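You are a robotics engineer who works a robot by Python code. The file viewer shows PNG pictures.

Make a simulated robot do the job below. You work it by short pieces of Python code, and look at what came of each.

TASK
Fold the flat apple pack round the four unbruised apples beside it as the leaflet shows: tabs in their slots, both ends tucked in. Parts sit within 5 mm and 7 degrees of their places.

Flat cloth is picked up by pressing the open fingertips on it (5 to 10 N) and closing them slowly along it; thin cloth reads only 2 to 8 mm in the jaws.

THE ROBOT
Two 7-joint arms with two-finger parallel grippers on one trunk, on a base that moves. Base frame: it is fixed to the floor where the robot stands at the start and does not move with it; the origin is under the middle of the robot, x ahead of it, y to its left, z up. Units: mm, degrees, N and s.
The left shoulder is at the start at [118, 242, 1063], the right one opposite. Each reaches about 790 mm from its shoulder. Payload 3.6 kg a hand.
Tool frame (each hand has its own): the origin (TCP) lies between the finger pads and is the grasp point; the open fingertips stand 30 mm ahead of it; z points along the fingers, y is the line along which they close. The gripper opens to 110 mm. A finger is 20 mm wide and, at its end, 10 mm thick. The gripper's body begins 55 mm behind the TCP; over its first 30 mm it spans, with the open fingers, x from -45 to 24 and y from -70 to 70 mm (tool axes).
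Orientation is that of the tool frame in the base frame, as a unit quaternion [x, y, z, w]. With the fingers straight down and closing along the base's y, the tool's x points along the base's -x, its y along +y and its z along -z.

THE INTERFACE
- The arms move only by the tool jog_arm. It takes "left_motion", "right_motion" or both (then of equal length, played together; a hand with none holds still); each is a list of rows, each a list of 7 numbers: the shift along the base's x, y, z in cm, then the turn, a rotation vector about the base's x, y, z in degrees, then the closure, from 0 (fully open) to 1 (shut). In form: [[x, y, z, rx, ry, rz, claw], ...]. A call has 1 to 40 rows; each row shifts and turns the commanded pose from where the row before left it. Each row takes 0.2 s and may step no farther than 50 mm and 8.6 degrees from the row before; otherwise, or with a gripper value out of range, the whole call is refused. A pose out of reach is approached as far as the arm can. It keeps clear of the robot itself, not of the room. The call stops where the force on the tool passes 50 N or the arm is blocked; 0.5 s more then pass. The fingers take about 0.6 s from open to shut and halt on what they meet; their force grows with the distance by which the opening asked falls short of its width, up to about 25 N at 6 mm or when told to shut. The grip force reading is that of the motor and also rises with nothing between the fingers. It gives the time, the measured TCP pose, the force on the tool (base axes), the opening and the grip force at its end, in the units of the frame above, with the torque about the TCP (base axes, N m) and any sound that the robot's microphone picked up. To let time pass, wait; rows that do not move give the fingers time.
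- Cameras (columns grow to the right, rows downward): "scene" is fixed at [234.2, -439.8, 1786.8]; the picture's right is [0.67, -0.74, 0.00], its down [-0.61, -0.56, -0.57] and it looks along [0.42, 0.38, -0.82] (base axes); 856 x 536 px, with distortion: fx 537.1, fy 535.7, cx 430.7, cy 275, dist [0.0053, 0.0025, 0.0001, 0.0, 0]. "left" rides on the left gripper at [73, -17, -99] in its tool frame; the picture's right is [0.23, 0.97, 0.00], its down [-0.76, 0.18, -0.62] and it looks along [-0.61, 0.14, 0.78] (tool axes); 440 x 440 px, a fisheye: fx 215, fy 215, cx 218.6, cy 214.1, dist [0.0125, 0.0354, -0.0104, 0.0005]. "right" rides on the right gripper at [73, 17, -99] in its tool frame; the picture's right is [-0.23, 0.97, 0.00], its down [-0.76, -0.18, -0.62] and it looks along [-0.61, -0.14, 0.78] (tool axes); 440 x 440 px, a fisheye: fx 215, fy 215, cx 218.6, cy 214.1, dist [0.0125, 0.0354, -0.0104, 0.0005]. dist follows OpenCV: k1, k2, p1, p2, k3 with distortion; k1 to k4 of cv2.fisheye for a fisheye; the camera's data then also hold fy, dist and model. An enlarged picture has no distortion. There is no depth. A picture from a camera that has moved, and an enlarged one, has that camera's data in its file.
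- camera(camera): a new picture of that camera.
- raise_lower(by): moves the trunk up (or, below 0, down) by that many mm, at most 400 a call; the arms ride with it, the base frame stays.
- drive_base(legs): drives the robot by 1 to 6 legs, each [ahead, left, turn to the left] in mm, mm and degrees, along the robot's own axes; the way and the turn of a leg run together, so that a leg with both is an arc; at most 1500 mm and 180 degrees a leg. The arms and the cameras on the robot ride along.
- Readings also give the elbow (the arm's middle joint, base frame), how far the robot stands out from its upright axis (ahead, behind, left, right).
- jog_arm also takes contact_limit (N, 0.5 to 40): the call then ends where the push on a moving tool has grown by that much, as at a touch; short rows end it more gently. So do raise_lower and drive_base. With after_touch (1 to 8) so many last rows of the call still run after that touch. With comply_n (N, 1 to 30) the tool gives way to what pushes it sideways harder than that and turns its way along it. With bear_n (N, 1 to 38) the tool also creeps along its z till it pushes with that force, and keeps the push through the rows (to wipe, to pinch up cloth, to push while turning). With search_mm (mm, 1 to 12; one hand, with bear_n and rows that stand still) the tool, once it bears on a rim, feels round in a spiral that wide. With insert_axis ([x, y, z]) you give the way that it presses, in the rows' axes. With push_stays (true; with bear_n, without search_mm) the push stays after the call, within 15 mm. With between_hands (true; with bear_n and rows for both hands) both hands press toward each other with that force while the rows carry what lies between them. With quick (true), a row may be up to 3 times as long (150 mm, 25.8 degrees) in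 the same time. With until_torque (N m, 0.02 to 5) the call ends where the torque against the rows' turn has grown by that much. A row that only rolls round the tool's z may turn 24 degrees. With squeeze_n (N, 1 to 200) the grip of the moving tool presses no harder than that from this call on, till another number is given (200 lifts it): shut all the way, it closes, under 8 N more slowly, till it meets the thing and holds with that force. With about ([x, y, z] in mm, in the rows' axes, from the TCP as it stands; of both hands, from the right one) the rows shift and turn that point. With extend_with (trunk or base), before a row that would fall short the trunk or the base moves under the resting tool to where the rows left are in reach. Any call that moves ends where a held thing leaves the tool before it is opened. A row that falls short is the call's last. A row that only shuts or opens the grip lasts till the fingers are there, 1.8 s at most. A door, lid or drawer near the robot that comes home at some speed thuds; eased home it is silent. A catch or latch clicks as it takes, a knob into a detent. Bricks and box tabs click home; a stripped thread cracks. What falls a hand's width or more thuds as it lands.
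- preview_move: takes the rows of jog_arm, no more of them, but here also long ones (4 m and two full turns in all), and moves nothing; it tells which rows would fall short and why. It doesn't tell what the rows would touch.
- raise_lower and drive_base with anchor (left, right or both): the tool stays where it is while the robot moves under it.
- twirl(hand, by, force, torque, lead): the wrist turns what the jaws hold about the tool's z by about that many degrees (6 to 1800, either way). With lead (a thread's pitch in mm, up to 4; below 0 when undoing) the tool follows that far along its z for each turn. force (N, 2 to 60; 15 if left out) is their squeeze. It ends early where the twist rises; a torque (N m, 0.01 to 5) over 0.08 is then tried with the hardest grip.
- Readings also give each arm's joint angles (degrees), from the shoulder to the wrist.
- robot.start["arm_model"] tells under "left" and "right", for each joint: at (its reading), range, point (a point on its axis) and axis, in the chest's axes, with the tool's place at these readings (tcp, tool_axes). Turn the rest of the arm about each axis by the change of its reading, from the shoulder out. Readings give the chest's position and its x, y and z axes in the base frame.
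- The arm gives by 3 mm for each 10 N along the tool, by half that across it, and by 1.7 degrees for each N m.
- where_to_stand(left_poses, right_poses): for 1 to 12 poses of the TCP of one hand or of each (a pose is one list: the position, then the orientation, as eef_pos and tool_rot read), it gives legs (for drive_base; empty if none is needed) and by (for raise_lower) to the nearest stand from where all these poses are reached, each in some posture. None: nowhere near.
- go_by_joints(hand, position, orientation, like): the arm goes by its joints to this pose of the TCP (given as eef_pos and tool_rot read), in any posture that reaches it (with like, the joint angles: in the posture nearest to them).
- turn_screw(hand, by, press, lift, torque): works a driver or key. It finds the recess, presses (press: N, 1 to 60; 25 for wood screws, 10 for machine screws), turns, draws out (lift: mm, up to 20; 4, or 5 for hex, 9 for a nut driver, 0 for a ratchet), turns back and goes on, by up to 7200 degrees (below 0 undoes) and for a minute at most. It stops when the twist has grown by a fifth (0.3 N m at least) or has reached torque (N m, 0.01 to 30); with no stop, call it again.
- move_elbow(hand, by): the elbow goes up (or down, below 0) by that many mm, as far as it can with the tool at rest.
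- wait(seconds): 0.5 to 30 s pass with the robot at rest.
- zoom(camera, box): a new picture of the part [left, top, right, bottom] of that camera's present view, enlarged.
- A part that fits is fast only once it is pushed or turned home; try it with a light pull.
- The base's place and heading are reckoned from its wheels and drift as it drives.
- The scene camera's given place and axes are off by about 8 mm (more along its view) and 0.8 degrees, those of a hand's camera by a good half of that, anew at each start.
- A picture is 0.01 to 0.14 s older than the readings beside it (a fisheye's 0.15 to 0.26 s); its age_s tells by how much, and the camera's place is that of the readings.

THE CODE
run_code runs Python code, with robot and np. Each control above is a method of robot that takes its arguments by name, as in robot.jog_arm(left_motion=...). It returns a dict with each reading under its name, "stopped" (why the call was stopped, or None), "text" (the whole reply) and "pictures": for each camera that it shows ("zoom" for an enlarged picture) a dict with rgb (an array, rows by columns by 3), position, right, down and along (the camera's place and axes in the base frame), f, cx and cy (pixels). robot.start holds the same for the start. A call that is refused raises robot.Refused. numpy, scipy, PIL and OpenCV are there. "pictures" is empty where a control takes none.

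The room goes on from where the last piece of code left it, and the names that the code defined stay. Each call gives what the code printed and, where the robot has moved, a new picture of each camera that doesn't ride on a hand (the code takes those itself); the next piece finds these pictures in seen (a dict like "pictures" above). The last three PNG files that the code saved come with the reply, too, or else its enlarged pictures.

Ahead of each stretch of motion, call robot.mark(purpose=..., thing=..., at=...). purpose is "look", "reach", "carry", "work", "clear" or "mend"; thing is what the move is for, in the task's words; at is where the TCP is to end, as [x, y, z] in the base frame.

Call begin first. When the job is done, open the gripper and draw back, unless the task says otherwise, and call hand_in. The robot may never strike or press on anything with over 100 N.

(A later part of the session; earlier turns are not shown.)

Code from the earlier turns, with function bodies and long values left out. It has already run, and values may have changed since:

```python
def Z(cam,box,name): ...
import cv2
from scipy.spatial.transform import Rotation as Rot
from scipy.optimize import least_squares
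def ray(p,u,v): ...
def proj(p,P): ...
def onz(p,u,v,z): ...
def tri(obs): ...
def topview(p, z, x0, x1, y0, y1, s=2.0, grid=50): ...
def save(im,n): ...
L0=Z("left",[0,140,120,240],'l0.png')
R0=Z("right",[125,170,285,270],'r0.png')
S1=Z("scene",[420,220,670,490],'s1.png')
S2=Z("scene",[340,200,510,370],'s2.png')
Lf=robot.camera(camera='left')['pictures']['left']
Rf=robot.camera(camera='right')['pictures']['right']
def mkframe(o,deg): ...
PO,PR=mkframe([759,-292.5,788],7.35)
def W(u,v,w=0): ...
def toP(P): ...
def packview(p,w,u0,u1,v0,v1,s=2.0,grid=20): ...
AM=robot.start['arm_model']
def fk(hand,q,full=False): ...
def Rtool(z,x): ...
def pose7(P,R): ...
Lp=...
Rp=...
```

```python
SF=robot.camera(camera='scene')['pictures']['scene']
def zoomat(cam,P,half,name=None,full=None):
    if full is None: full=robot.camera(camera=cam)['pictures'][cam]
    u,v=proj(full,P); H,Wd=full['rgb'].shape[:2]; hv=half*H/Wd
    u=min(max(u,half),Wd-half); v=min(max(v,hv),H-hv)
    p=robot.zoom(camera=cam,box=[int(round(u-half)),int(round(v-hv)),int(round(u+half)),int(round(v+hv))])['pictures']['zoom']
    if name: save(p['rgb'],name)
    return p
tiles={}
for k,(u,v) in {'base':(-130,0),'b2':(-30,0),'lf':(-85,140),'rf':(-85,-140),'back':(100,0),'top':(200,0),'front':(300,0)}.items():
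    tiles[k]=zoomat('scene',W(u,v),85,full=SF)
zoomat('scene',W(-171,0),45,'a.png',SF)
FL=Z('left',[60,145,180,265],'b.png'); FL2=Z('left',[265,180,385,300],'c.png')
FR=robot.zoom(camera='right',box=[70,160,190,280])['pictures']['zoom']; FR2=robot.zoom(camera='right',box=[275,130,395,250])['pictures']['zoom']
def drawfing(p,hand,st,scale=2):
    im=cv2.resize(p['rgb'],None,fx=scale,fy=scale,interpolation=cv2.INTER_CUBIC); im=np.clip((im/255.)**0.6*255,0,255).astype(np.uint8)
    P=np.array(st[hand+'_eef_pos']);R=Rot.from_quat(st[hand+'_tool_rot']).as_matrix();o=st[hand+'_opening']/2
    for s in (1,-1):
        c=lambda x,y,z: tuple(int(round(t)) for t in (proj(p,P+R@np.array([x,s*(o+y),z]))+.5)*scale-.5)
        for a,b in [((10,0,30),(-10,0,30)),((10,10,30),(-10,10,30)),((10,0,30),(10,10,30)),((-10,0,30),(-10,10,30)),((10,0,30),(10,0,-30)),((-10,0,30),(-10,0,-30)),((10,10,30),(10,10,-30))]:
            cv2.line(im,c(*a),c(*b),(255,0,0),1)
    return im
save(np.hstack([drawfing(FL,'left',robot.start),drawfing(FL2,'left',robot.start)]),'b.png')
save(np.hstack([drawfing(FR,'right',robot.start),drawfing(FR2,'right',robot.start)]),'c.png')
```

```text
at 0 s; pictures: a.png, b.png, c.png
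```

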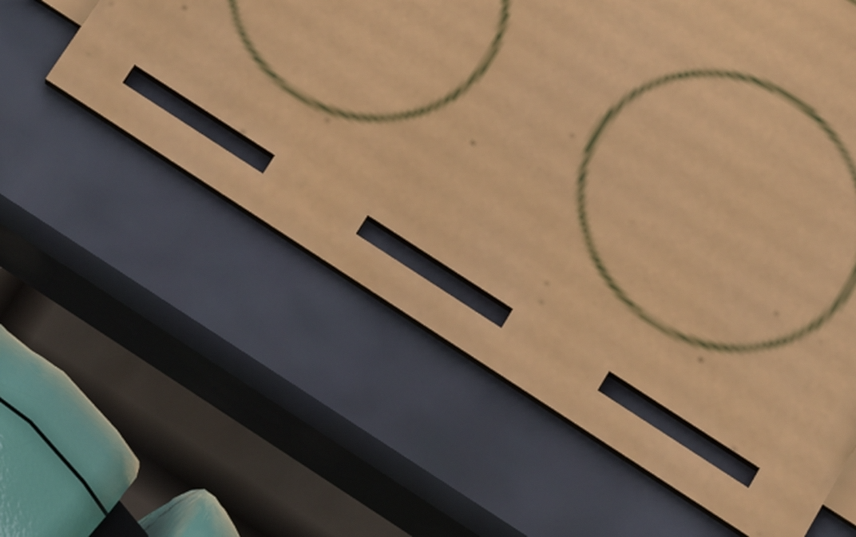

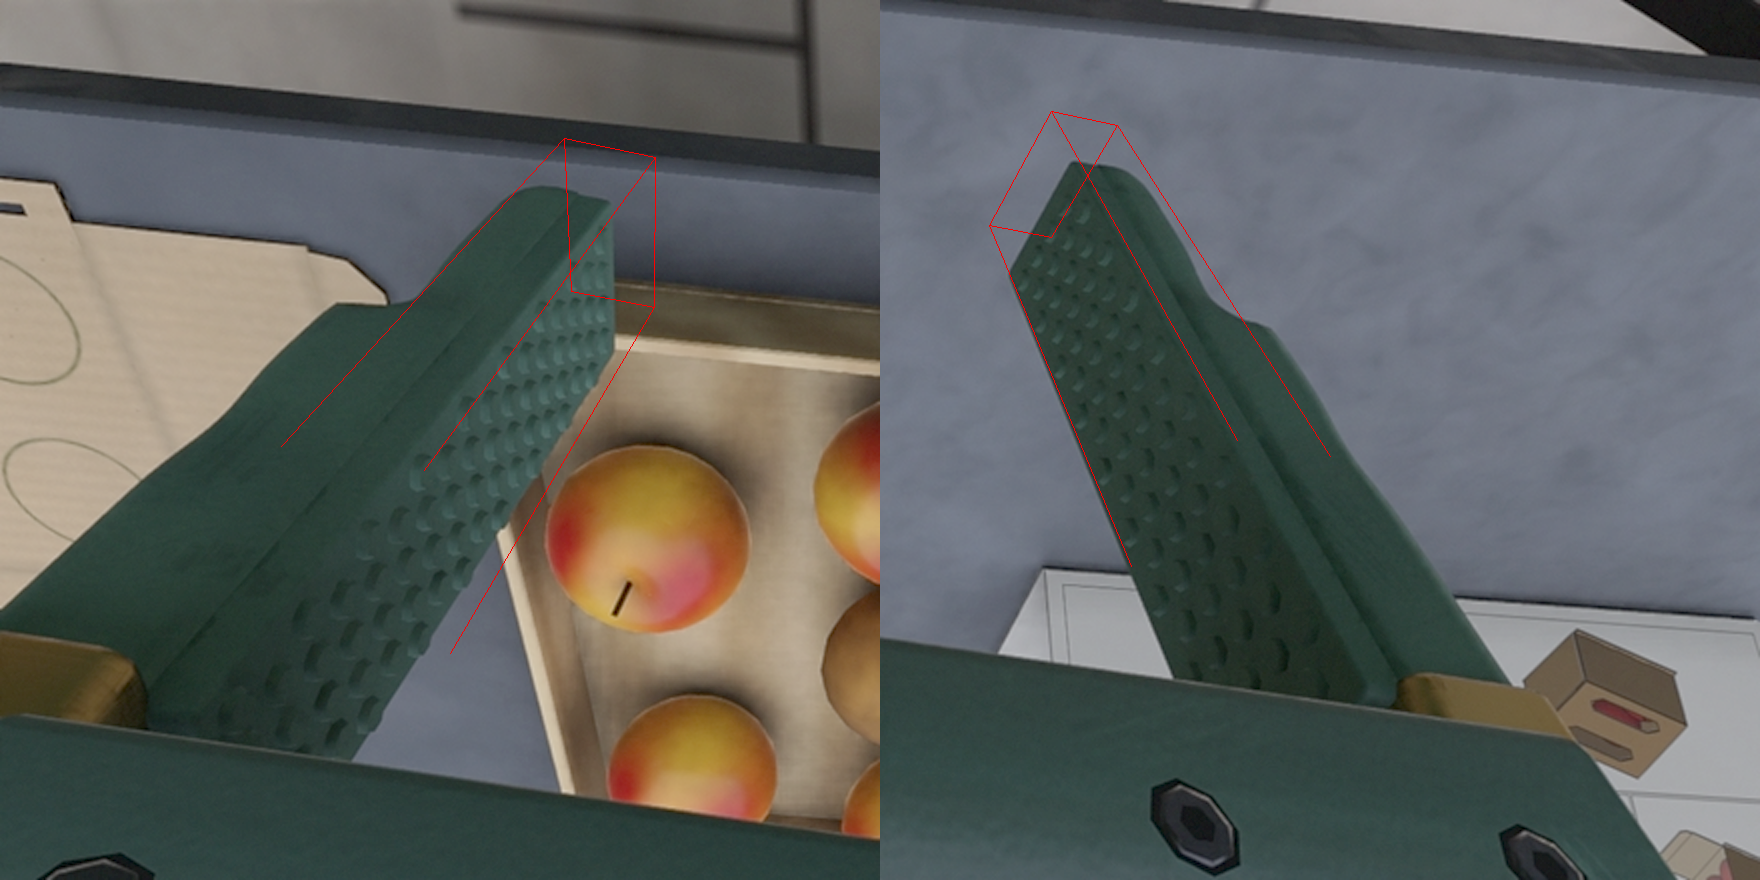

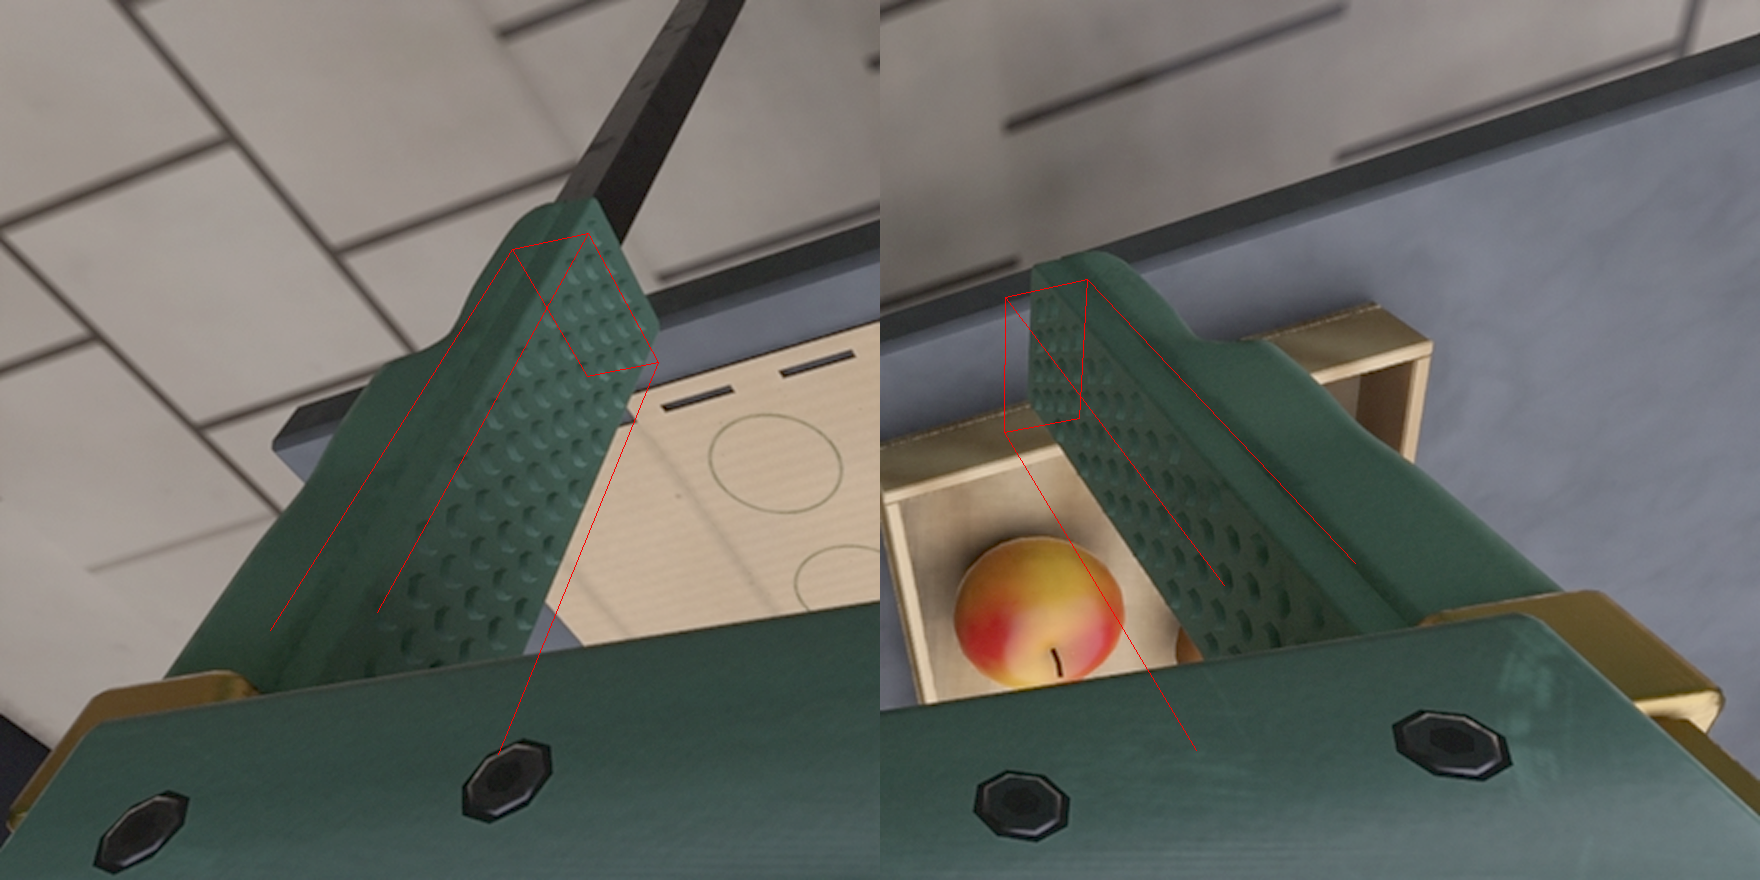

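```python
from scipy.ndimage import map_coordinates, gaussian_filter1d
def prof(p,a,b,wid=6,w=0,step=0.1):
    a=np.array(a,float);b=np.array(b,float);L=np.linalg.norm(b-a);d=(b-a)/L;n=np.array([-d[1],d[0]])
    s=np.arange(0,L,step);t=np.linspace(-wid/2,wid/2,21)
    Q=a+s[:,None,None]*d+t[None,:,None]*n
    P=PO+np.concatenate([Q,np.full(Q.shape[:2]+(1,),w)],-1)@PR.T
    uv=proj(p,P); g=map_coordinates(p['rgb'][...,0].astype(float),[uv[...,1],uv[...,0]],order=1).mean(1)
    return a+s[:,None]*d,g
def edge(p,a,b,**k):
    Q,g=prof(p,a,b,**k);i=np.argmax(abs(gaussian_filter1d(g,2,order=1)));return Q[i]
def dark(p,a,b,sig=10,**k):
    Q,g=prof(p,a,b,**k);i=np.argmin(gaussian_filter1d(g,sig));return Q[i]
np.set_printoptions(precision=2,suppress=True)
T=tiles
for v in (55,0,-56):
    print('slot',edge(T['base'],(-178,v),(-171.5,v)),edge(T['base'],(-170.5,v),(-164,v)),edge(T['base'],(-171.5,v+10),(-171.5,v+24),wid=1.5),edge(T['base'],(-171.5,v-10),(-171.5,v-24),wid=1.5),'edge',edge(T['base'],(-188,v),(-178,v)))
for v in (70,0,-70):
    print('crease',dark(T['b2'],(-6,v),(10,v),wid=20),dark(T['back'],(74,v),(90,v),wid=20),dark(T['top'],(248,v),(264,v),wid=20))
for v in (82,57,29,1,-27,-55,-79): print('end',edge(T['front'],(330,v),(346,v),wid=4))
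for u,t in ((-176,'base'),(20,'b2'),(100,'back'),(200,'top'),(320,'front')): print('side',edge(T[t],(u,80),(u,95)),edge(T[t],(u,-80),(u,-95)))
for s,t in ((1,'lf'),(-1,'rf')):
    for u in (-30,-85,-140): print('flap',dark(T[t],(u,s*79),(u,s*94),wid=20),dark(T[t],(u,s*157),(u,s*172),wid=20),edge(T[t],(u,s*180),(u,s*196)))
    for v in (100,150): print('flapside',edge(T[t],(-8,s*v),(6,s*v)),edge(T[t],(-160,s*v),(-176,s*v)))
for v in (35,-35): print('win',[edge(T['top'] if u>150 else T['back'],(u-6,v),(u+6,v)) for u in (106,141,198,233)])
def circfit(p,c,r=29,w=0):
    pts=[]
    for a in np.arange(0,360,15):
        d=np.array([np.cos(np.radians(a)),np.sin(np.radians(a))]);pts.append(dark(p,np.array(c)+d*(r-5),np.array(c)+d*(r+5),sig=4,wid=2,w=w))
    pts=np.array(pts);f=least_squares(lambda x:np.linalg.norm(pts-x[:2],axis=1)-x[2],[*c,r],loss='soft_l1',f_scale=0.3);return f.x
for c,t in (((-42.5,42),'b2'),((-42.5,-42),'b2'),((-126,42),'base'),((-126,-42),'base')): print(circfit(T[t],c))
Q,g=prof(T['top'],(226,0),(238,0),wid=40);print(np.c_[Q[::4,0],g[::4]].T)
```

```text
slot [-173.8   55. ] [-169.3   55. ] [-171.5   71.9] [-171.5   38.1] edge [-182.3   55. ]
slot [-173.7    0. ] [-169.1    0. ] [-171.5   16. ] [-171.5  -17.7] edge [-182.2    0. ]
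slot [-173.5  -56. ] [-168.9  -56. ] [-171.5  -39.8] [-171.5  -73.6] edge [-182.  -56.]
crease [ 2.1 70. ] [82.9 70. ] [256.  70.]
crease [2.2 0. ] [82.5  0. ] [256.   0.]
crease [  2.6 -70. ] [ 82.5 -70. ] [256.4 -70. ]
end [335.5  82. ]
end [338.6  57. ]
end [335.5  29. ]
end [338.7   1. ]
end [335.7 -27. ]
end [338.7 -55. ]
end [335.8 -79. ]
side [-176.    85.4] [-176.   -87.2]
side [20.  86.5] [ 20.  -86.3]
side [100.   86.8] [100.  -86.1]
side [200.   87.3] [200.  -85.6]
side [320.   87.9] [320.  -85.1]
flap [-30.  87.] [-30.  164.5] [-30.  187.6]
flap [-85.   85.8] [-85.  164.3] [-85.  187.3]
flap [-140.    85.4] [-140.  163.] [-140.  187.]
flapside [ -1.4 100. ] [-168.6  100. ]
flapside [ -1.5 150. ] [-168.7  150. ]
flap [-30. -86.] [ -30.  -163.1] [ -30.  -187.9]
flap [-85.  -86.3] [ -85.  -164.4] [ -85.  -188.1]
flap [-140.   -86.7] [-140.  -164.3] [-140.  -188.3]
flapside [  -0.8 -100. ] [-167.9 -100. ]
flapside [  -0.6 -150. ] [-167.7 -150. ]
win [array([105.4,  35. ]), array([141.3,  35. ]), array([197.6,  35. ]), array([233.4,  35. ])]
win [array([105.6, -35. ]), array([141.4, -35. ]), array([197.7, -35. ]), array([233.6, -35. ])]
[-42.65  41.76  28.8 ]
[-42.43 -41.93  28.77]
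[-126.66   41.33   28.77]
[-126.4   -42.31   28.75]
[[226.   226.4  226.8  227.2  227.6  228.   228.4  228.8  229.2  229.6
  230.   230.4  230.8  231.2  231.6  232.   232.4  232.8  233.2  233.6
  234.   234.4  234.8  235.2  235.6  236.   236.4  236.8  237.2  237.6 ]
 [ 65.57  64.9   63.94  62.83  61.17  59.18  57.06  54.41  51.08  48.05
   45.84  44.9   44.49  38.52  24.29  15.05  14.44  21.67  55.66 119.16
  169.11 177.85 174.24 174.06 174.91 175.31 175.51 175.83 176.1  176.31]]
at 0 s; pictures: none, as the robot has not moved
```

```python
PO,PR=mkframe(W(2.3,0.05),7.6)
TS=4.0; TU=(-200,350); TV=(-205,205)
def planegrid(u0,u1,v0,v1,s,w=0):
    us=u1-np.arange(int(round((u1-u0)*s))+1)/s; vs=v1-np.arange(int(round((v1-v0)*s))+1)/s
    U,V=np.meshgrid(us,vs,indexing='ij'); return PO+np.stack([U,V,np.full_like(U,w)],-1)@PR.T
def rect(p,u0,u1,v0,v1,s,w=0):
    G=planegrid(u0,u1,v0,v1,s,w); uv=proj(p,G).astype(np.float32); H,Wd=p['rgb'].shape[:2]
    m=np.clip(np.minimum(np.minimum(uv[...,0],Wd-1-uv[...,0]),np.minimum(uv[...,1],H-1-uv[...,1])),0,60)*((G-p['position'])@p['along']>0)
    return cv2.remap(p['rgb'][...,0].astype(np.float32),uv[...,0],uv[...,1],cv2.INTER_CUBIC),m
acc=0;ws=0
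for p,k in [(t,1.) for t in tiles.values()]+[(S1,1e-3)]:
    g,m=rect(p,*TU,*TV,TS);acc=acc+g*m*k;ws=ws+m*k
TEMPL=(acc/np.maximum(ws,1e-9)).astype(np.float32)
LM={'cFL':(-44.85,41.9,33,33),'cFR':(-44.85,-41.9,33,33),'cNL':(-128.85,41.9,33,33),'cNR':(-128.85,-41.9,33,33),
'sL':(-173.7,55.85,8,23),'sM':(-173.7,0,8,23),'sR':(-173.7,-55.85,8,23),
'w1L':(121.1,50,24,16),'w1R':(121.1,-50,24,16),'w2L':(213.3,50,24,16),'w2R':(213.3,-50,24,16),
'lipNL':(-163,180,16,20),'lipNR':(-163,-180,16,20),'lipFL':(-11,180,16,20),'lipFR':(-11,-180,16,20),
'inL':(-3,86.4,14,14),'inR':(-3,-86.4,14,14),'endL':(333,84,12,16),'endR':(333,-84,12,16)}
CAL={c:np.zeros(6) for c in ('scene','left','right')}
def cor(p,cam,cal=None):
    x=(cal or CAL)[cam];A=np.array([p['right'],p['down'],p['along']]);q=dict(p)
    q['position']=np.array(p['position'])+A.T@x[:3];B=Rot.from_rotvec(np.radians(x[3:])).as_matrix().T@A
    q['right'],q['down'],q['along']=B;return q
def match(p,cam,names=None,srch=14,thr=0.75):
    q=cor(p,cam);out={}
    for k in names or LM:
        u,v,hu,hv=LM[k]
        t=cv2.getRectSubPix(TEMPL,(int(2*hv*TS)+1,int(2*hu*TS)+1),((TV[1]-v)*TS,(TU[1]-u)*TS))
        g,m=rect(q,u-hu-srch,u+hu+srch,v-hv-srch,v+hv+srch,TS)
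        if (m>0).mean()<0.5: continue
        hp=lambda a:cv2.GaussianBlur(a,(0,0),2.5)-cv2.GaussianBlur(a,(0,0),8)
        c=cv2.matchTemplate(hp(g),hp(t),cv2.TM_CCOEFF_NORMED);_,mx,_,(j,i)=cv2.minMaxLoc(c)
        if mx<thr or i in(0,c.shape[0]-1) or j in (0,c.shape[1]-1): continue
        di=0.5*(c[i-1,j]-c[i+1,j])/(c[i-1,j]-2*mx+c[i+1,j]);dj=0.5*(c[i,j-1]-c[i,j+1])/(c[i,j-1]-2*mx+c[i,j+1])
        du,dv=srch-(i+di)/TS,srch-(j+dj)/TS
        out[k]=(proj(q,W(u+du,v+dv)),round(float(du),2),round(float(dv),2),round(mx,2))
    return out
OBS=[]
meta=lambda p:{k:v for k,v in p.items() if k!='rgb'}
def addobs(p,cam,ep,verbose=True,**k):
    o=match(p,cam,**k)
    for n,(px,du,dv,mx) in o.items(): OBS.append((cam,meta(p),ep,n,px))
    if verbose: print(cam,{n:x[1:] for n,x in o.items()})
addobs(S1,'scene',0);addobs(L0,'left',0,thr=.6);addobs(R0,'right',0,srch=18,thr=.6);addobs(FL,'left',0,thr=.6);addobs(FR,'right',0,srch=18,thr=.6)
FING=[]
for hand,p,s,a,b in (('left',FL,-1,(611,203),(615,357)),('left',FL2,1,(193,162),(129,274)),('right',FR,-1,(596,198),(661,326)),('right',FR2,1,(152,266),(149,404))):
    st=robot.start
    for sx,px in ((1,a),(-1,b)): FING.append((hand,meta(p),np.array(st[hand+'_eef_pos']),Rot.from_quat(st[hand+'_tool_rot']).as_matrix(),55.,s,sx,(np.array(px)+.5)/2-.5))
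for hand,p in (('left',FL),('right',FR)):
    R=Rot.from_quat(robot.start[hand+'_tool_rot']).as_matrix();print(hand,R.T@(p['position']-np.array(robot.start[hand+'_eef_pos'])))
```

```text
scene {'cFL': (-0.03, 0.3, 0.99), 'cFR': (-0.06, 0.27, 0.99), 'cNL': (-0.06, 0.27, 0.99), 'cNR': (-0.07, 0.24, 0.99), 'sL': (-0.1, 0.29, 0.98), 'sM': (-0.12, 0.23, 0.98), 'sR': (-0.13, 0.21, 0.98), 'w1L': (0.08, 0.32, 0.98), 'w1R': (0.06, 0.43, 0.98), 'w2L': (0.14, 0.31, 0.97), 'w2R': (0.08, 0.47, 0.98), 'lipNL': (-0.08, 0.48, 0.98), 'lipNR': (-0.21, 0.19, 0.98), 'lipFL': (0.01, 0.45, 0.98), 'lipFR': (0.04, 0.15, 0.99), 'inL': (0.08, 0.46, 0.99), 'inR': (0.05, 0.17, 0.99), 'endL': (0.28, 0.61, 0.97), 'endR': (0.27, 0.29, 0.98)}
left {'cFR': (2.52, -8.44, 0.92), 'cNL': (2.85, -6.72, 0.95), 'cNR': (1.43, -6.3, 0.95), 'sL': (2.44, -5.61, 0.96), 'sM': (1.56, -5.33, 0.96), 'sR': (0.67, -4.85, 0.96), 'lipNL': (3.97, -6.16, 0.77), 'lipNR': (-1.04, -3.86, 0.88), 'lipFR': (0.65, -7.89, 0.9), 'inR': (2.12, -9.16, 0.92)}
right {'cNL': (-13.96, -4.18, 0.87), 'cNR': (-15.84, -3.18, 0.88), 'sL': (-12.93, -3.12, 0.95), 'sM': (-14.23, -2.42, 0.95), 'sR': (-15.54, -1.72, 0.95), 'lipNL': (-10.55, -5.5, 0.97)}
left {'lipNL': (4.19, -5.94, 0.78)}
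right {'cNR': (-15.55, -3.07, 0.89), 'sM': (-13.93, -2.32, 0.95), 'sR': (-15.25, -1.58, 0.95)}
left [  73.6  -18.3 -101.4]
right [ 73.3   16.7  -98.95]
at 0 s; pictures: none, as the robot has not moved
```

```python
PACK={0:np.array([*PO,7.6])}; SCALE=1.0
def solve(verbose=True):
    # world = reading frame at the working stand; hand pictures of epoch 0 (before the drive) get an odometry offset once later ones exist
    global CAL,SCALE,PO,PR,ODO,FD
    has1=any(o[2]>0 and o[0]!='scene' for o in OBS)
    def unpack(x): return {'scene':x[:6],'left':x[6:12],'right':x[12:18]},x[18:22],x[22],x[23:26],x[26:29]
    def res(x,split=False):
        cal,pk,sc,fd,od=unpack(x);o,R=mkframe(pk[:3],pk[3]);r=[];tag=[]
        o0,R0_=mkframe(pk[:3]+np.array([od[0],od[1],0]),pk[3]+od[2])
        for cam,p,ep,n,px in OBS:
            oo,RR=(o0,R0_) if (cam=='scene' or ep==0) else (o,R)
            P=oo+RR@np.array([LM[n][0]*sc,LM[n][1]*sc,0]);q=cor(p,cam,cal)
            a,d=ray(q,*px);e=(P-a)-d*((P-a)@d);r+=list(e/0.5);tag+=[(cam,ep)]*3
        for cam,p,P,Rt,op,s,sx,px in FING:
            X=P+Rt@np.array([sx*(10+fd[0]),s*(op+fd[1]),30+fd[2]]);a,d=ray(cor(p,cam,cal),*px);r+=list(((X-a)-d*((X-a)@d))/0.4);tag+=[(cam,'f')]*3
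        for c,st,sr in (('scene',8,.7),('left',4.5,.4),('right',4.5,.4)): r+=list(cal[c][:3]/st)+list(cal[c][3:]/sr)
        r+=list(fd/np.array([.7,.7,.7]))+list(od/(np.array([8,8,.7]) if has1 else 1e-2))+[(sc-1)/.02]
        if ZT is not None: r+=[(pk[2]-ZT)/0.3]
        return (np.array(r),tag) if split else np.array(r)
    x0=np.r_[CAL['scene'],CAL['left'],CAL['right'],PACK[0],SCALE,0,0,0,0,0,0]
    f=least_squares(res,x0,x_scale='jac');cal,pk,SCALE,FD,ODO=unpack(f.x);CAL=dict(cal);PACK[0]=pk;PO,PR=mkframe(pk[:3],pk[3])
    if verbose:
        sd=np.sqrt(np.diag(np.linalg.inv(f.jac.T@f.jac)));print(CAL,'\npack',pk,sd[18:22],'scale',round(SCALE,4),round(sd[22],4),'fd',FD,'odo',ODO)
        r,tag=res(f.x,True);print({t:round(float(np.sqrt(np.mean([a*a for a,b in zip(r,tag) if b==t]))),2) for t in set(tag)})
ZT=None
solve()
LA=Z('left',[110,170,225,285],'a.png'); save(cv2.resize(LA['rgb'],None,fx=2,fy=2,interpolation=cv2.INTER_CUBIC),'a.png')
```

```text
{'scene': array([-2.16,  7.08, -0.68, -0.05,  0.53,  0.7 ]), 'left': array([ 2.42, -5.71,  8.61,  0.6 , -0.57, -0.03]), 'right': array([-3.02,  4.32,  1.65,  0.1 ,  0.42, -0.33])} 
pack [ 759.66 -302.92  779.5     6.74] [3.21 2.36 3.15 0.15] scale 1.0054 0.0064 fd [-0.29  0.6  -0.24] odo [ 0. -0.  0.]
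{('scene', 0): 0.1, ('right', 'f'): 0.35, ('left', 0): 0.29, ('right', 0): 0.25, ('left', 'f'): 0.33}
at 0 s; pictures: a.png
```

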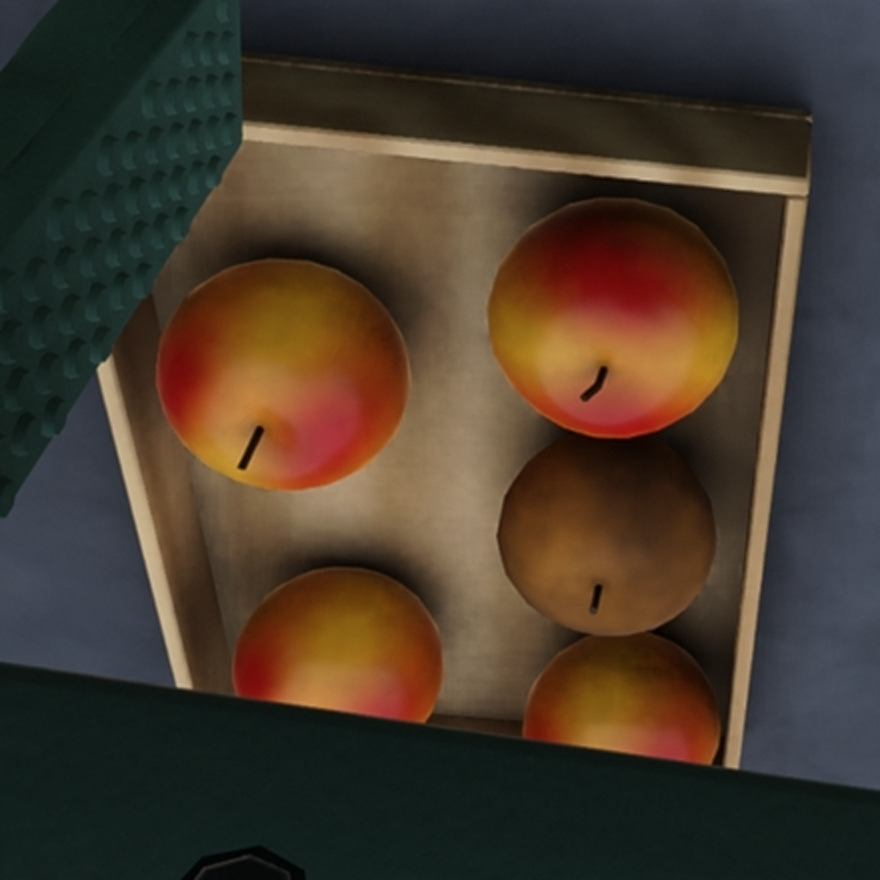

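```python
s2=cor(S2,'scene');la=cor(LA,'left');h=lambda x,y:((x+.5)/2-.5,(y+.5)/2-.5)
AP={'NR':((401.5,333.5),(284,374)),'B':((334.5,205.5),(607,534)),'NL':((253,296),(613,318))}
for k,(a,b) in AP.items():
    P,e=tri([(s2,*a),(la,*h(*b))]);print(k,toP(P),e)
for k,a,b in (('stemNR base',(401.5,314),(260,428)),('stemNR top',(405.5,300),(242,467)),('stemNL base',(247.5,277),(604,369)),('stemNL top',(249,267),(585,398))):
    P,e=tri([(s2,*a),(la,*h(*b))]);print(k,toP(P),e)
zc=PO[2]+33
for k,a,l,r in (('FL',(410.5,106.5),360,461),('FR',(512.5,192.5),460.5,564.5),('NR',(401.5,333.5),346.5,456.5),('B',(334.5,205.5),282.5,386.5)):
    P=onz(s2,*a,zc);o,d1=ray(s2,l,a[1]);o,d2=ray(s2,r,a[1]);print(k,toP(P),np.linalg.norm(P-o)*np.arccos(d1@d2))
fr2=cor(FR2,'right')
print('rim NL',[ (toP(P),e) for P,e in [tri([(la,*h(808,178)),(fr2,*h(1432-880,341))]),tri([(la,*h(811,116)),(fr2,*h(1378-880,305))])]])
for a in ((398,38),(636,166),(392,470)): print(toP(onz(s2,*a,PO[2]+42)))
print(toP(onz(s2,391,501,PO[2]-3)))
```

```text
NR [-78.   283.54  33.14] [0.4, 0.4]
B [-19.14 384.08  33.2 ] [0.7, 0.7]
NL [-110.62  384.64   31.58] [0.6, 0.6]
stemNR base [-77.16 283.52  57.14] [0.6, 0.6]
stemNR top [-73.92 282.3   70.98] [0.4, 0.4]
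stemNL base [-112.06  385.16   57.14] [0.8, 0.8]
stemNL top [-112.35  381.93   71.49] [0.3, 0.3]
FL [ 83.72 391.52  33.  ] 74.21361579443763
FR [ 61.46 286.82  33.  ] 73.66333315501657
NR [-78.3  283.38  33.  ] 73.64662935804819
B [-19.7  383.59  33.  ] 73.1608882015983
rim NL [(array([-169.4 ,  438.41,   37.3 ]), [0.1, 0.1]), (array([-168.75,  438.58,    1.58]), [0.0, 0.0])]
[126.13 433.1   42.  ]
[125.34 224.3   42.  ]
[-167.61  226.42   42.  ]
[-168.52  227.99   -3.  ]
at 0 s; pictures: none, as the robot has not moved
```

```python
CH=np.array(robot.start['chest axes']).T
def ik(hand,P,R,q0,chest,CHm=CH,elb=0.02):
    Pc=CHm.T@(P-chest);Rc=CHm.T@R;rg=np.array(AM[hand]['range']);q0=np.clip(q0,rg[:,0]+3.1,rg[:,1]-3.1)
    def f(q):
        p,T,pts,_=fk(hand,q,True)
        return np.r_[p-Pc,3*np.degrees(Rot.from_matrix(T@Rc.T).as_rotvec()),0.02*(q-q0),0.3*np.maximum(0,20-np.minimum(q-rg[:,0],rg[:,1]-q))/5]
    s=least_squares(f,q0,bounds=(rg[:,0]+3,rg[:,1]-3),max_nfev=60);return s.x,np.linalg.norm(s.fun[:6]),chest+CHm@fk(hand,s.x,True)[2][3]
L1,L2,L3=80.7,174.5,82.4
def dirn(t): t=np.radians(t);return np.array([np.cos(t),0,np.sin(t)])
def chain(t1,t2,t3):
    a=np.array([0,0,-1.5]);b=a+L1*dirn(t1);c=b+L2*dirn(t2);return a,b,c,c+L3*dirn(t3)
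def poseB(t1,t2,t3,tilt=25,s=30,vtip=64,side=1):
    a,b,c,e=chain(t1,t2,t3);d=dirn(t3);tl=np.radians(tilt);z=np.array([0,-side*np.cos(tl),0])+d*np.sin(tl)
    return W(*(c+s*d+np.array([0,side*vtip,0])-30*z)),Rtool(z,-d)
def poseA(t1,t2,xs=1,v=0):
    a,b,c,e=chain(t1,t2,t2);n=dirn(t2+90);return W(*((b+c)/2+n*28.5+np.array([0,v,0]))),Rtool(-n,[0,xs,0])
np.set_printoptions(precision=1,suppress=True,linewidth=160)
chest=np.array([99+275,-150,1067.7])
pathB=[(50,50,50),(70,70,70),(85,95,95),(88,120,125),(90,140,155),(90,150,185),(90,158,215),(90,165,240),(90,172,258),(90,180,270)]
rng=np.random.default_rng(0)
for seed in (robot.start['left_joint angles'],[90,50,-60,90,0,60,0],[90,50,-60,90,100,-60,0],[90,50,-60,90,-100,60,0]):
    q=np.array(seed,float);print('seed',seed)
    for t in pathB[::-1]:
        q,e,el=ik('left',*poseB(*t),q,chest);print(t,q,round(e,1),el)
for xs in (1,-1):
    q=np.array(robot.start['right_joint angles']);print('A',xs)
    q,e,el=ik('right',W(0,0,100),Rtool([0,0,-1],[-1,xs,0]),q,chest)
    for t in (0,20,40,55):
        q,e,el=ik('right',*poseA(t,t,xs),q,chest);print(t,q,round(e,1),el)
```

```text
seed [146.4, 29.8, -96.2, 113.4, 163.0, -109.2, 116.7]
(90, 180, 270) [  -0.2   -8.8  -35.2  139.2   67.2 -106.   169. ] 0.1 [330.8  27.2 762.2]
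(90, 172, 258) [  -8.5  -20.   -30.2  140.1   72.6 -115.   169. ] 23.0 [296.7 -28.8 789.6]
(90, 165, 240) [ -13.8  -20.   -28.4  139.1   77.2 -106.1  169. ] 62.6 [272.1 -28.  799.2]
(90, 158, 215) [-20.6 -20.  -27.4 135.5  85.8 -93.7 169. ] 111.3 [242.  -27.6 815. ]
(90, 150, 185) [ 84.7  33.3 -96.1 132.1 161.   -5.4 169. ] 15.7 [649.7 238.6 959.7]
(90, 140, 155) [ 60.1  31.2 -81.  137.5 161.    8.7 169. ] 63.4 [592.5 228.9 863.9]
(88, 120, 125) [ 40.7  16.1 -64.5 141.  161.   33.1 169. ] 105.6 [533.2 153.1 789.2]
(85, 95, 95) [ 32.7  -9.  -46.6 138.8 161.   65.  169. ] 126.9 [500.   21.8 776.6]
(70, 70, 70) [ 39.9 -20.  -28.6 126.7 161.   84.6 169. ] 137.7 [533.5 -28.1 809.6]
(50, 50, 50) [ 50.1 -20.  -15.7 111.4 161.   98.4 169. ] 152.2 [579.4 -22.4 838.3]
seed [90, 50, -60, 90, 0, 60, 0]
(90, 180, 270) [  35.9   23.5  -63.3  138.7 -161.    66.3  -20.5] 3.9 [506.8 192.  788.5]
(90, 172, 258) [  40.8   22.3  -62.   139.9 -154.9   69.9   -9.4] 0.0 [531.  186.2 797.7]
(90, 165, 240) [  40.    19.3  -55.   138.  -142.1   73.7   -2.5] 0.0 [531.7 172.5 793.6]
(90, 158, 215) [  36.4   14.7  -46.5  134.1 -128.4   77.7    7.4] 0.0 [519.1 150.4 781.9]
(90, 150, 185) [  30.8    8.1  -38.2  129.9 -117.9   80.9   23.1] 0.0 [495.2 117.6 767.5]
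(90, 140, 155) [  25.6   -0.   -31.   127.3 -113.1   81.8   44.5] 0.0 [469.9  76.6 759.2]
(88, 120, 125) [  28.6   -5.5  -25.4  123.4 -108.6   74.2   75.2] 0.0 [486.6  49.6 766.6]
(85, 95, 95) [  35.9   -6.5  -21.3  115.3 -106.    62.3  108. ] 0.0 [523.9  45.7 781.7]
(70, 70, 70) [  44.5   -5.5  -17.9   99.3 -102.    55.   128.3] 0.0 [565.3  53.  803.9]
(50, 50, 50) [ 50.9  -4.8 -16.3  81.3 -96.6  51.9 137.5] 0.0 [593.6  57.7 824.5]
seed [90, 50, -60, 90, 100, -60, 0]
(90, 180, 270) [  -0.2   -8.8  -35.2  139.2   67.2 -106.   169. ] 0.1 [330.9  27.3 762.1]
(90, 172, 258) [  -8.5  -20.   -30.2  140.1   72.6 -115.   169. ] 23.0 [296.7 -28.8 789.6]
(90, 165, 240) [ -13.8  -20.   -28.4  139.1   77.2 -106.1  169. ] 62.6 [272.1 -28.  799.2]
(90, 158, 215) [-20.6 -20.  -27.4 135.5  85.8 -93.7 169. ] 111.3 [242.  -27.6 815. ]
(90, 150, 185) [ 84.7  33.3 -96.1 132.1 161.   -5.4 169. ] 15.7 [649.7 238.6 959.7]
(90, 140, 155) [ 60.1  31.2 -81.  137.5 161.    8.7 169. ] 63.4 [592.5 228.9 863.9]
(88, 120, 125) [ 40.7  16.1 -64.5 141.  161.   33.1 169. ] 105.6 [533.2 153.1 789.2]
(85, 95, 95) [ 32.7  -9.  -46.6 138.8 161.   65.  169. ] 126.9 [500.   21.8 776.6]
(70, 70, 70) [ 39.9 -20.  -28.6 126.7 161.   84.6 169. ] 137.7 [533.5 -28.1 809.6]
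(50, 50, 50) [ 50.1 -20.  -15.7 111.4 161.   98.4 169. ] 152.2 [579.4 -22.4 838.3]
seed [90, 50, -60, 90, -100, 60, 0]
(90, 180, 270) [  35.9   23.5  -63.3  138.7 -161.    66.3  -20.5] 3.9 [506.9 192.  788.5]
(90, 172, 258) [  40.8   22.3  -62.   139.9 -154.9   69.9   -9.4] 0.0 [531.  186.2 797.7]
(90, 165, 240) [  40.    19.3  -55.   138.  -142.1   73.7   -2.5] 0.0 [531.7 172.5 793.6]
(90, 158, 215) [  36.4   14.7  -46.5  134.1 -128.4   77.7    7.4] 0.0 [519.1 150.4 781.9]
(90, 150, 185) [  30.8    8.1  -38.2  129.9 -117.9   80.9   23.1] 0.0 [495.2 117.6 767.5]
(90, 140, 155) [  25.6   -0.   -31.   127.3 -113.    81.8   44.5] 0.0 [469.9  76.6 759.2]
(88, 120, 125) [  28.6   -5.5  -25.4  123.4 -108.6   74.2   75.2] 0.0 [486.6  49.6 766.6]
(85, 95, 95) [  35.9   -6.5  -21.3  115.3 -106.    62.3  108. ] 0.0 [523.9  45.7 781.7]
(70, 70, 70) [  44.5   -5.5  -17.9   99.3 -102.    55.   128.3] 0.0 [565.3  53.  803.9]
(50, 50, 50) [ 50.9  -4.8 -16.3  81.3 -96.6  51.9 137.5] 0.0 [593.6  57.7 824.5]
A 1
0 [  96.8   17.3  -86.    60.1 -131.2  105.1  -87.2] 0.0 [ 695.6 -456.7 1016.6]
20 [  96.7   30.8  -80.9   91.5 -144.2   99.1  -67. ] 0.0 [ 672.4 -526.8 1022. ]
40 [ 108.4   41.1  -94.8  116.5 -153.8   87.5  -40. ] 0.0 [ 646.6 -574.9 1071.5]
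55 [ 149.7   25.7 -142.8  131.4 -161.    63.6   15.8] 6.4 [ 617.  -510.9 1245.8]
A -1
0 [ 128.4   16.9 -144.    99.5 -128.    34.7 -169. ] 107.8 [ 681.9 -465.9 1157.2]
20 [ 137.4   18.5 -144.   107.5 -133.6   40.  -169. ] 60.8 [ 661.7 -474.2 1200.1]
40 [ 146.5   21.5 -144.   118.8 -142.5   48.1 -169. ] 13.5 [ 632.8 -489.8 1238.1]
55 [ 150.2   25.  -143.4  131.4 -161.    63.  -163.2] 6.4 [ 616.3 -507.9 1248.5]
at 0 s; pictures: none, as the robot has not moved
```

```python
def rotm(a,deg):
    th=np.radians(deg);K=np.array([[0,-a[2],a[1]],[a[2],0,-a[0]],[-a[1],a[0],0]]);return np.eye(3)+np.sin(th)*K+(1-np.cos(th))*K@K
unit=lambda v:np.asarray(v,float)/np.linalg.norm(v)
wrap=lambda a:(a+180)%360-180
def ang1(a,p,q):
    p=p-a*(a@p);q=q-a*(a@q);return np.degrees(np.arctan2(a@np.cross(p,q),p@q))
def dec3(R,a1,a2,a3):
    q=R@a3;c=a1@a2;al=(c*(a2@a3)-a1@q)/(c*c-1);be=(c*(a1@q)-a2@a3)/(c*c-1);n=np.cross(a1,a2);g2=(1-al*al-be*be-2*al*be*c)/(n@n)
    if g2<0: return []
    out=[]
    for s in (1,-1):
        z=al*a1+be*a2+s*np.sqrt(g2)*n;t2=ang1(a2,a3,z);t1=ang1(a1,z,q);R3=(rotm(a1,t1)@rotm(a2,t2)).T@R;out.append(np.array([t1,t2,ang1(a3,a2,R3@a2)]))
    return out
def aik(hand,P,R,chest,CHm,sw):
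    # sw: 0 elbow down, 90 elbow out, 180 up
    m=AM[hand];pt=np.array(m['point']);A=[unit(a) for a in m['axis']];at=np.array(m['at']);rg=np.array(m['range']);T0=np.array(m['tool_axes']).T
    Pc=CHm.T@(P-chest);Rc=CHm.T@R;Rt=Rc@T0.T;S=pt[1];Wc=Pc+Rt@(pt[5]-np.array(m['tcp']));D=np.linalg.norm(Wc-S)
    a=np.linalg.norm(pt[3]-S);b=np.linalg.norm(pt[5]-pt[3]);c=(D*D-a*a-b*b)/(2*a*b)
    if abs(c)>1: return []
    cur=ang1(A[3],pt[3]-S,pt[5]-pt[3]);d4=np.sign(cur)*np.degrees(np.arccos(c))-cur;R4=rotm(A[3],d4);W0=pt[3]+R4@(pt[5]-pt[3])
    e0=unit(W0-S);f0=unit(pt[3]-S-e0*((pt[3]-S)@e0));e=unit(Wc-S);dn=CHm.T@np.array([0,0,-1.]);f=rotm(e,sw*(1 if hand=='left' else -1))@unit(dn-e*(dn@e))
    Rs=np.stack([e,f,np.cross(e,f)],1)@np.stack([e0,f0,np.cross(e0,f0)],1).T;out=[]
    for s in dec3(Rs,*A[:3]):
        for w in dec3((Rs@R4).T@Rt,*A[4:]):
            q=wrap(at+np.r_[s,d4,w]);mg=np.minimum(q-rg[:,0],rg[:,1]-q)
            if q[1]<90 and q[1]>-90: out.append((q,mg.min(),int(mg.argmin())+1,chest+CHm@(S+Rs@(pt[3]-S))))
    return out
def stand(x,y,hd,dz=0):
    Rz=rotm([0,0,1],hd);return np.array([x,y,0])+Rz@np.array([99,0,1067.7+dz]),Rz@CH
def table(hand,poses,st,sws=(30,45,60,75,90,105,120,135)):
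    for br in (-1,1):
        print(hand,'branch',br,'sw',sws)
        for name,(P,R) in poses:
            s=''
            for sw in sws:
                o=[x for x in aik(hand,P,R,*st,sw) if np.sign(x[0][5])==br]
                s+=('%5d/%4d/%4d%s z%4d|'%(o[0][0][4],o[0][0][5],o[0][0][6],'  ' if o[0][1]>4 else '!%d'%o[0][2],o[0][3][2])) if o else '        --             |'
            print('%-16s'%str(name),s)
st=stand(250,-130,0)
table('left',[(t,poseB(*t)) for t in pathB],st,(45,60,75,90,105,120))
st=stand(275,-400,0)
table('right',[(t,poseB(*t,side=-1)) for t in pathB],st,(45,60,75,90,105,120))
```

```text
left branch -1 sw (45, 60, 75, 90, 105, 120)
(50, 50, 50)       161/ -28/ -53!5 z 887| -167/ -26/ -75!5 z 917| -135/ -30/ -94   z 952| -111/ -38/-104   z 990|  -91/ -48/-107   z1027|  -75/ -59/-106   z1062|
(70, 70, 70)       154/ -23/ -65   z 874| -163/ -20/ -99!5 z 912| -125/ -27/-125   z 958| -101/ -38/-135   z1007|  -84/ -50/-136   z1055|  -69/ -63/-133   z1101|
(85, 95, 95)       145/ -21/ -80   z 857| -167/ -17/-123!5 z 902| -123/ -25/-156   z 955|  -99/ -37/-166   z1011|  -83/ -52/-167   z1068|  -70/ -67/-163   z1121|
(88, 120, 125)     137/ -29/ -98   z 842|  169/ -21/-131!5 z 890| -143/ -23/-170!7 z 945| -113/ -34/ 169!7 z1004|  -94/ -48/ 163   z1064|  -80/ -63/ 164   z1119|
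(90, 140, 155)     125/ -39/-114   z 833|  143/ -26/-134   z 881| -176/ -20/-172!5 z 936| -132/ -25/ 150   z 996| -106/ -38/ 136   z1056|  -90/ -52/ 133   z1111|
(90, 150, 185)     111/ -48/-124   z 833|  118/ -33/-134   z 882|  137/ -19/-155   z 939| -166/ -14/ 150!5 z 999| -117/ -23/ 111   z1060|  -96/ -37/ 102   z1117|
(90, 158, 215)      94/ -56/-132   z 833|   92/ -40/-134   z 883|   91/ -24/-135   z 941|   90/  -8/-136   z1004|  -86/  -7/  45   z1066|  -79/ -23/  53   z1124|
(90, 165, 240)      77/ -61/-140   z 829|   71/ -46/-135   z 879|   61/ -32/-125   z 938|   39/ -21/-102   z1002|   -3/ -17/ -54   z1065|  -36/ -24/ -11   z1124|
(90, 172, 258)      62/ -62/-148   z 823|   54/ -50/-138   z 873|   42/ -40/-123   z 931|   24/ -33/-100   z 993|    2/ -31/ -70   z1055|  -16/ -36/ -41   z1113|
(90, 180, 270)      50/ -59/-155   z 817|   41/ -50/-141   z 865|   29/ -43/-123   z 920|   14/ -40/-100   z 980|    0/ -41/ -76   z1039|  -11/ -46/ -52   z1095|
left branch 1 sw (45, 60, 75, 90, 105, 120)
(50, 50, 50)       -33/  28/ 112   z 887|    0/  26/  90   z 917|   28/  30/  69   z 952|   48/  38/  55   z 990|   62/  48/  46   z1027|   72/  59/  41   z1062|
(70, 70, 70)       -37/  23/ 103   z 874|    5/  20/  69   z 912|   40/  27/  40   z 958|   58/  38/  24   z1007|   68/  50/  16   z1055|   75/  63/  12   z1101|
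(85, 95, 95)       -45/  21/  88   z 857|    3/  17/  48   z 902|   43/  25/  11   z 955|   60/  37/  -5   z1011|   68/  52/ -14   z1068|   72/  67/ -20   z1121|
(88, 120, 125)     -57/  29/  65   z 842|  -20/  21/  38   z 890|   24/  23/  -2   z 945|   49/  34/ -28   z1004|   60/  48/ -41   z1064|   65/  63/ -49   z1119|
(90, 140, 155)     -74/  39/  45   z 833|  -49/  26/  32   z 881|   -7/  20/  -2   z 936|   34/  25/ -42   z 996|   53/  38/ -63   z1056|   61/  52/ -74   z1111|
(90, 150, 185)     -94/  49/  30   z 833|  -78/  33/  28   z 882|  -52/  19/  14   z 939|    6/  14/ -36   z 999|   50/  23/ -80   z1060|   64/  37/ -97   z1117|
(90, 158, 215)    -115/  56/  16   z 833| -107/  40/  24   z 883| -100/  24/  32   z 941|  -93/   8/  39   z1004|   89/   7/-137   z1066|   88/  23/-138   z1124|
(90, 165, 240)    -135/  61/   5   z 829| -132/  46/  20   z 879| -135/  32/  37   z 938| -151/  21/  66   z1002|  167/  17/ 116!5 z1065|  131/  24/ 156   z1124|
(90, 172, 258)    -150/  62/  -2   z 823| -151/  50/  15   z 873| -157/  40/  36   z 931| -172/  33/  62!5 z 993|  165/  31/  93!5 z1055|  144/  36/ 120   z1113|
(90, 180, 270)    -161/  59/  -7!5 z 817| -164/  50/  11!5 z 865| -173/  43/  33!5 z 920|  173/  40/  58!5 z 980|  157/  41/  82   z1039|  143/  46/ 102   z1095|
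right branch -1 sw (45, 60, 75, 90, 105, 120)
(50, 50, 50)       166/ -55/ -38!5 z 903| -174/ -52/ -49!5 z 928| -153/ -52/ -60   z 958| -133/ -56/ -69   z 990| -113/ -62/ -75   z1022|  -95/ -70/ -77   z1052|
(70, 70, 70)       164/ -49/ -51!5 z 882| -174/ -45/ -67!5 z 919| -151/ -46/ -84   z 961| -128/ -52/ -96   z1007| -108/ -61/-103   z1053|  -91/ -72/-105   z1095|
(85, 95, 95)       162/ -50/ -70!5 z 861| -176/ -45/ -89!5 z 905| -152/ -46/-108   z 956| -130/ -52/-123   z1012| -110/ -62/-131   z1067|  -94/ -75/-134   z1118|
(88, 120, 125)     161/ -60/ -92!5 z 844|  176/ -53/-110!5 z 891| -163/ -51/-129!5 z 946| -142/ -55/-145   z1004| -123/ -63/-157   z1063| -106/ -74/-164   z1118|
(90, 140, 155)     155/ -71/-112   z 833|  165/ -61/-128!5 z 881| -179/ -55/-146!5 z 936| -160/ -54/-165!5 z 996| -140/ -58/ 178!7 z1056| -122/ -66/ 166   z1111|
(90, 150, 185)     146/ -79/-130   z 833|  152/ -66/-144   z 882|  163/ -56/-161!5 z 938| -179/ -50/ 179!5 z 999| -158/ -49/ 159   z1060| -137/ -54/ 142   z1117|
(90, 158, 215)     133/ -82/-148   z 832|  135/ -66/-160   z 882|  143/ -52/-174!7 z 941|  158/ -41/ 166   z1003| -177/ -35/ 140!5 z1066| -148/ -38/ 114   z1125|
(90, 165, 240)     118/ -80/-165   z 827|  118/ -63/-174!7 z 878|  122/ -46/ 175!7 z 937|  133/ -32/ 159   z1001|  161/ -21/ 128!5 z1065| -149/ -21/  82   z1124|
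(90, 172, 258)     106/ -76/ 178!7 z 821|  104/ -58/ 173!7 z 871|  104/ -41/ 168!7 z 929|  107/ -25/ 160   z 992|  129/  -9/ 133   z1054| -118/ -10/  26   z1112|
(90, 180, 270)      97/ -70/ 164   z 816|   93/ -53/ 162   z 863|   90/ -37/ 161   z 919|   85/ -20/ 163   z 978|   56/  -4/-171!7 z1037|  -73/ -12/ -33   z1092|
right branch 1 sw (45, 60, 75, 90, 105, 120)
(50, 50, 50)       -43/  55/ 112   z 903|  -22/  52/ 102   z 928|   -1/  52/  91   z 958|   16/  56/  80   z 990|   32/  62/  70   z1022|   45/  70/  63   z1052|
(70, 70, 70)       -42/  49/ 102   z 882|  -18/  45/  88   z 919|    4/  46/  71   z 961|   23/  52/  56   z1007|   38/  61/  43   z1053|   48/  72/  34   z1095|
(85, 95, 95)       -43/  50/  83   z 861|  -20/  45/  66   z 905|    3/  46/  47   z 956|   22/  52/  29   z1012|   35/  62/  14   z1067|   43/  75/   2   z1118|
(88, 120, 125)     -51/  60/  55   z 844|  -31/  53/  41   z 891|  -10/  51/  23   z 946|    8/  55/   4   z1004|   22/  63/ -11   z1063|   31/  74/ -26   z1118|
(90, 140, 155)     -64/  71/  27   z 833|  -47/  61/  18   z 881|  -28/  55/   4   z 936|   -9/  54/ -13   z 996|    8/  58/ -32   z1056|   20/  66/ -49   z1111|
(90, 150, 185)     -79/  79/   4   z 833|  -63/  66/   0   z 882|  -45/  56/ -11   z 938|  -25/  50/ -27   z 999|   -4/  49/ -46   z1060|   13/  54/ -66   z1117|
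(90, 158, 215)     -94/  82/ -15   z 832|  -80/  66/ -16   z 882|  -64/  52/ -22   z 941|  -43/  41/ -35   z1003|  -15/  35/ -57   z1066|   11/  38/ -84   z1125|
(90, 165, 240)    -107/  80/ -31   z 827|  -95/  63/ -28   z 878|  -82/  46/ -28   z 937|  -63/  32/ -36   z1001|  -29/  21/ -62   z1065|   19/  21/-108   z1124|
(90, 172, 258)    -116/  76/ -44   z 821| -107/  58/ -37   z 871|  -97/  41/ -33   z 929|  -85/  25/ -32   z 992|  -55/   9/ -51   z1054|   55/  10/-158   z1112|
(90, 180, 270)    -122/  70/ -54   z 816| -114/  53/ -45   z 863| -108/  37/ -37   z 919| -105/  20/ -27   z 978| -126/   4/   6   z1037|  100/  12/ 140   z1092|
at 0 s; pictures: none, as the robot has not moved
```

```python
def rng_ok(hand,P,R,st,br,zmin=880):
    s=''
    for sw in range(30,151,10):
        o=[x for x in aik(hand,P,R,*st,sw) if np.sign(x[0][5])==br]
        s+='-' if not o else (str(o[0][2]) if o[0][1]<5 else ('#' if o[0][3][2]>zmin else 'z'))
    return s
down=lambda x:Rtool([0,0,-1],x)
LP=[('FL a',(W(84,391,45),down([-1,1,0]))),('FL b',(W(84,391,45),down([-1,-1,0]))),('NL a',(W(-111,385,45),down([-1,1,0]))),('NL b',(W(-111,385,45),down([-1,-1,0]))),('cFR a',(W(-45,-42,45),down([-1,1,0]))),('cFR b',(W(-45,-42,45),down([-1,-1,0]))),('cNL a',(W(-129,42,45),down([-1,1,0]))),('cNL b',(W(-129,42,45),down([-1,-1,0])))]
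LP+=[('A%d %d'%(xs,t),poseA(t,t,xs,20)) for xs in (1,-1) for t in (0,25,45)]+[('flap',(W(-87,175,28),down([-1,0,0]))),('push',(W(-87,105,85),Rtool([0,-1,-1],[-1,0,0])))]
RP=[(str(t),poseB(*t,side=-1)) for t in [(35,35,35)]+pathB[::2]+pathB[-1:]]+[('flap',(W(-87,-175,28),down([-1,0,0]))),('push',(W(-87,-105,85),Rtool([0,1,-1],[-1,0,0])))]
stands=[(290,-220,0),(290,-220,-12),(290,-280,0),(290,-280,-12),(300,-340,0),(280,-170,-15)]
print(' '*16,stands,[toP([x,y,0])[:2] for x,y,_ in stands])
for hand,PS,br in (('left',LP,-1),('right',RP,1)):
    for n,(P,R) in PS: print('%-16s'%n,'   '.join(rng_ok(hand,P,R,stand(*s),br) for s in stands))
for x,y,hd in stands:
    hc=np.array([x,y,0])+rotm([0,0,1],hd)@np.array([166,0,1258.]);c=np.array([234,-440,1787.]);print(toP(c+(hc-c)*1007/529)[:2])
```

```text
[(290, -220, 0), (290, -220, -12), (290, -280, 0), (290, -280, -12), (300, -340, 0), (280, -170, -15)] [array([-456.7,  137.5]), array([-456.7,  137.5]), array([-463.7,   77.9]), array([-463.7,   77.9]), array([-460.8,   17.1]), array([-460.7,  188.3])]
FL a             --6#######333   ---#####33333   --6######3333   --6####111333   --#######3333   ---#####33333
FL b             --6#######333   ---#####33333   --6######3333   --6####111333   --#######3333   ---#####33333
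NL a             ---4444433333   ---4444111111   ---4444111133   ---4444111111   ---4444111111   ---4444111144
NL b             ---4444433333   ---4444111111   ---4444111133   ---4444111111   ---4444111111   ---4444111144
cFR a            -6#########22   --###########   --###########   --6##########   --6##########   -6###########
cFR b            -6#777777##22   --####77777##   --##77777####   --6###77777##   --6#777777###   -6###777777##
cNL a            --6##########   ---##########   ---##########   ---##########   ---##########   ---##########
cNL b            --6#####7777#   ---#######777   ---#####77777   ---########77   ---#####77777   ---#######777
A1 0             2##########55   ############3   ############5   ############3   ############3   ############3
A1 25            #############   6###########3   #############   -6##########3   z###########3   ############3
A1 45            z############   ---6#########   z############   ---6#########   66###########   6--6#########
A-1 0            777777777##55   ######7777773   7777777777##5   ######77777#3   7777777777##3   #####77777773
A-1 25           ############7   6###########3   ############7   -6##########3   z###########3   ############3
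A-1 45           z############   ---6#########   z############   ---6#########   66###########   6--6#########
flap             ---##########   ---7444444443   ---########33   ---4444444433   ---4444444333   ---7########3
push             4444444444733   4444444444433   4444444444333   4444444443333   4444444443333   4444444444433
(35, 35, 35)     ###########33   -------------   ###########33   -------------   z##########33   -------------
(50, 50, 50)     z##########33   ############3   z##########33   ############3   zz#########33   -------------
(85, 95, 95)     zzz#######333   zz#########33   zzz#######333   zz#########33   zzz#######333   zz#########33
(90, 140, 155)   zzz######3333   zzz#######333   zzzz#####3333   zzz########33   zzzz######333   zzz#######333
(90, 158, 215)   zzz#####33333   zzz#######333   zzz######3333   zzz#######333   zzzz######333   zzz#######333
(90, 172, 258)   zzzz####33333   zzzz#####3333   4444444443333   zzzz######333   4444444444333   zzz######3333
(90, 180, 270)   zzzz####33333   zzzz#####3333   4444444443333   zzzz######333   4444444447333   zzzz######333
flap             ---57####3333   --657######33   ---5######333   --65########3   ---5#######33   --5577#####33
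push             7777###773333   7777###777333   77z######3333   77z######7733   zzz#######733   z77777777#333
[-69.3 291.9]
[-83.9 227.4]
[-82.7 178.4]
[-97.3 114. ]
[-77.2  62.8]
[-97.3 308.7]
at 0 s; pictures: none, as the robot has not moved
```

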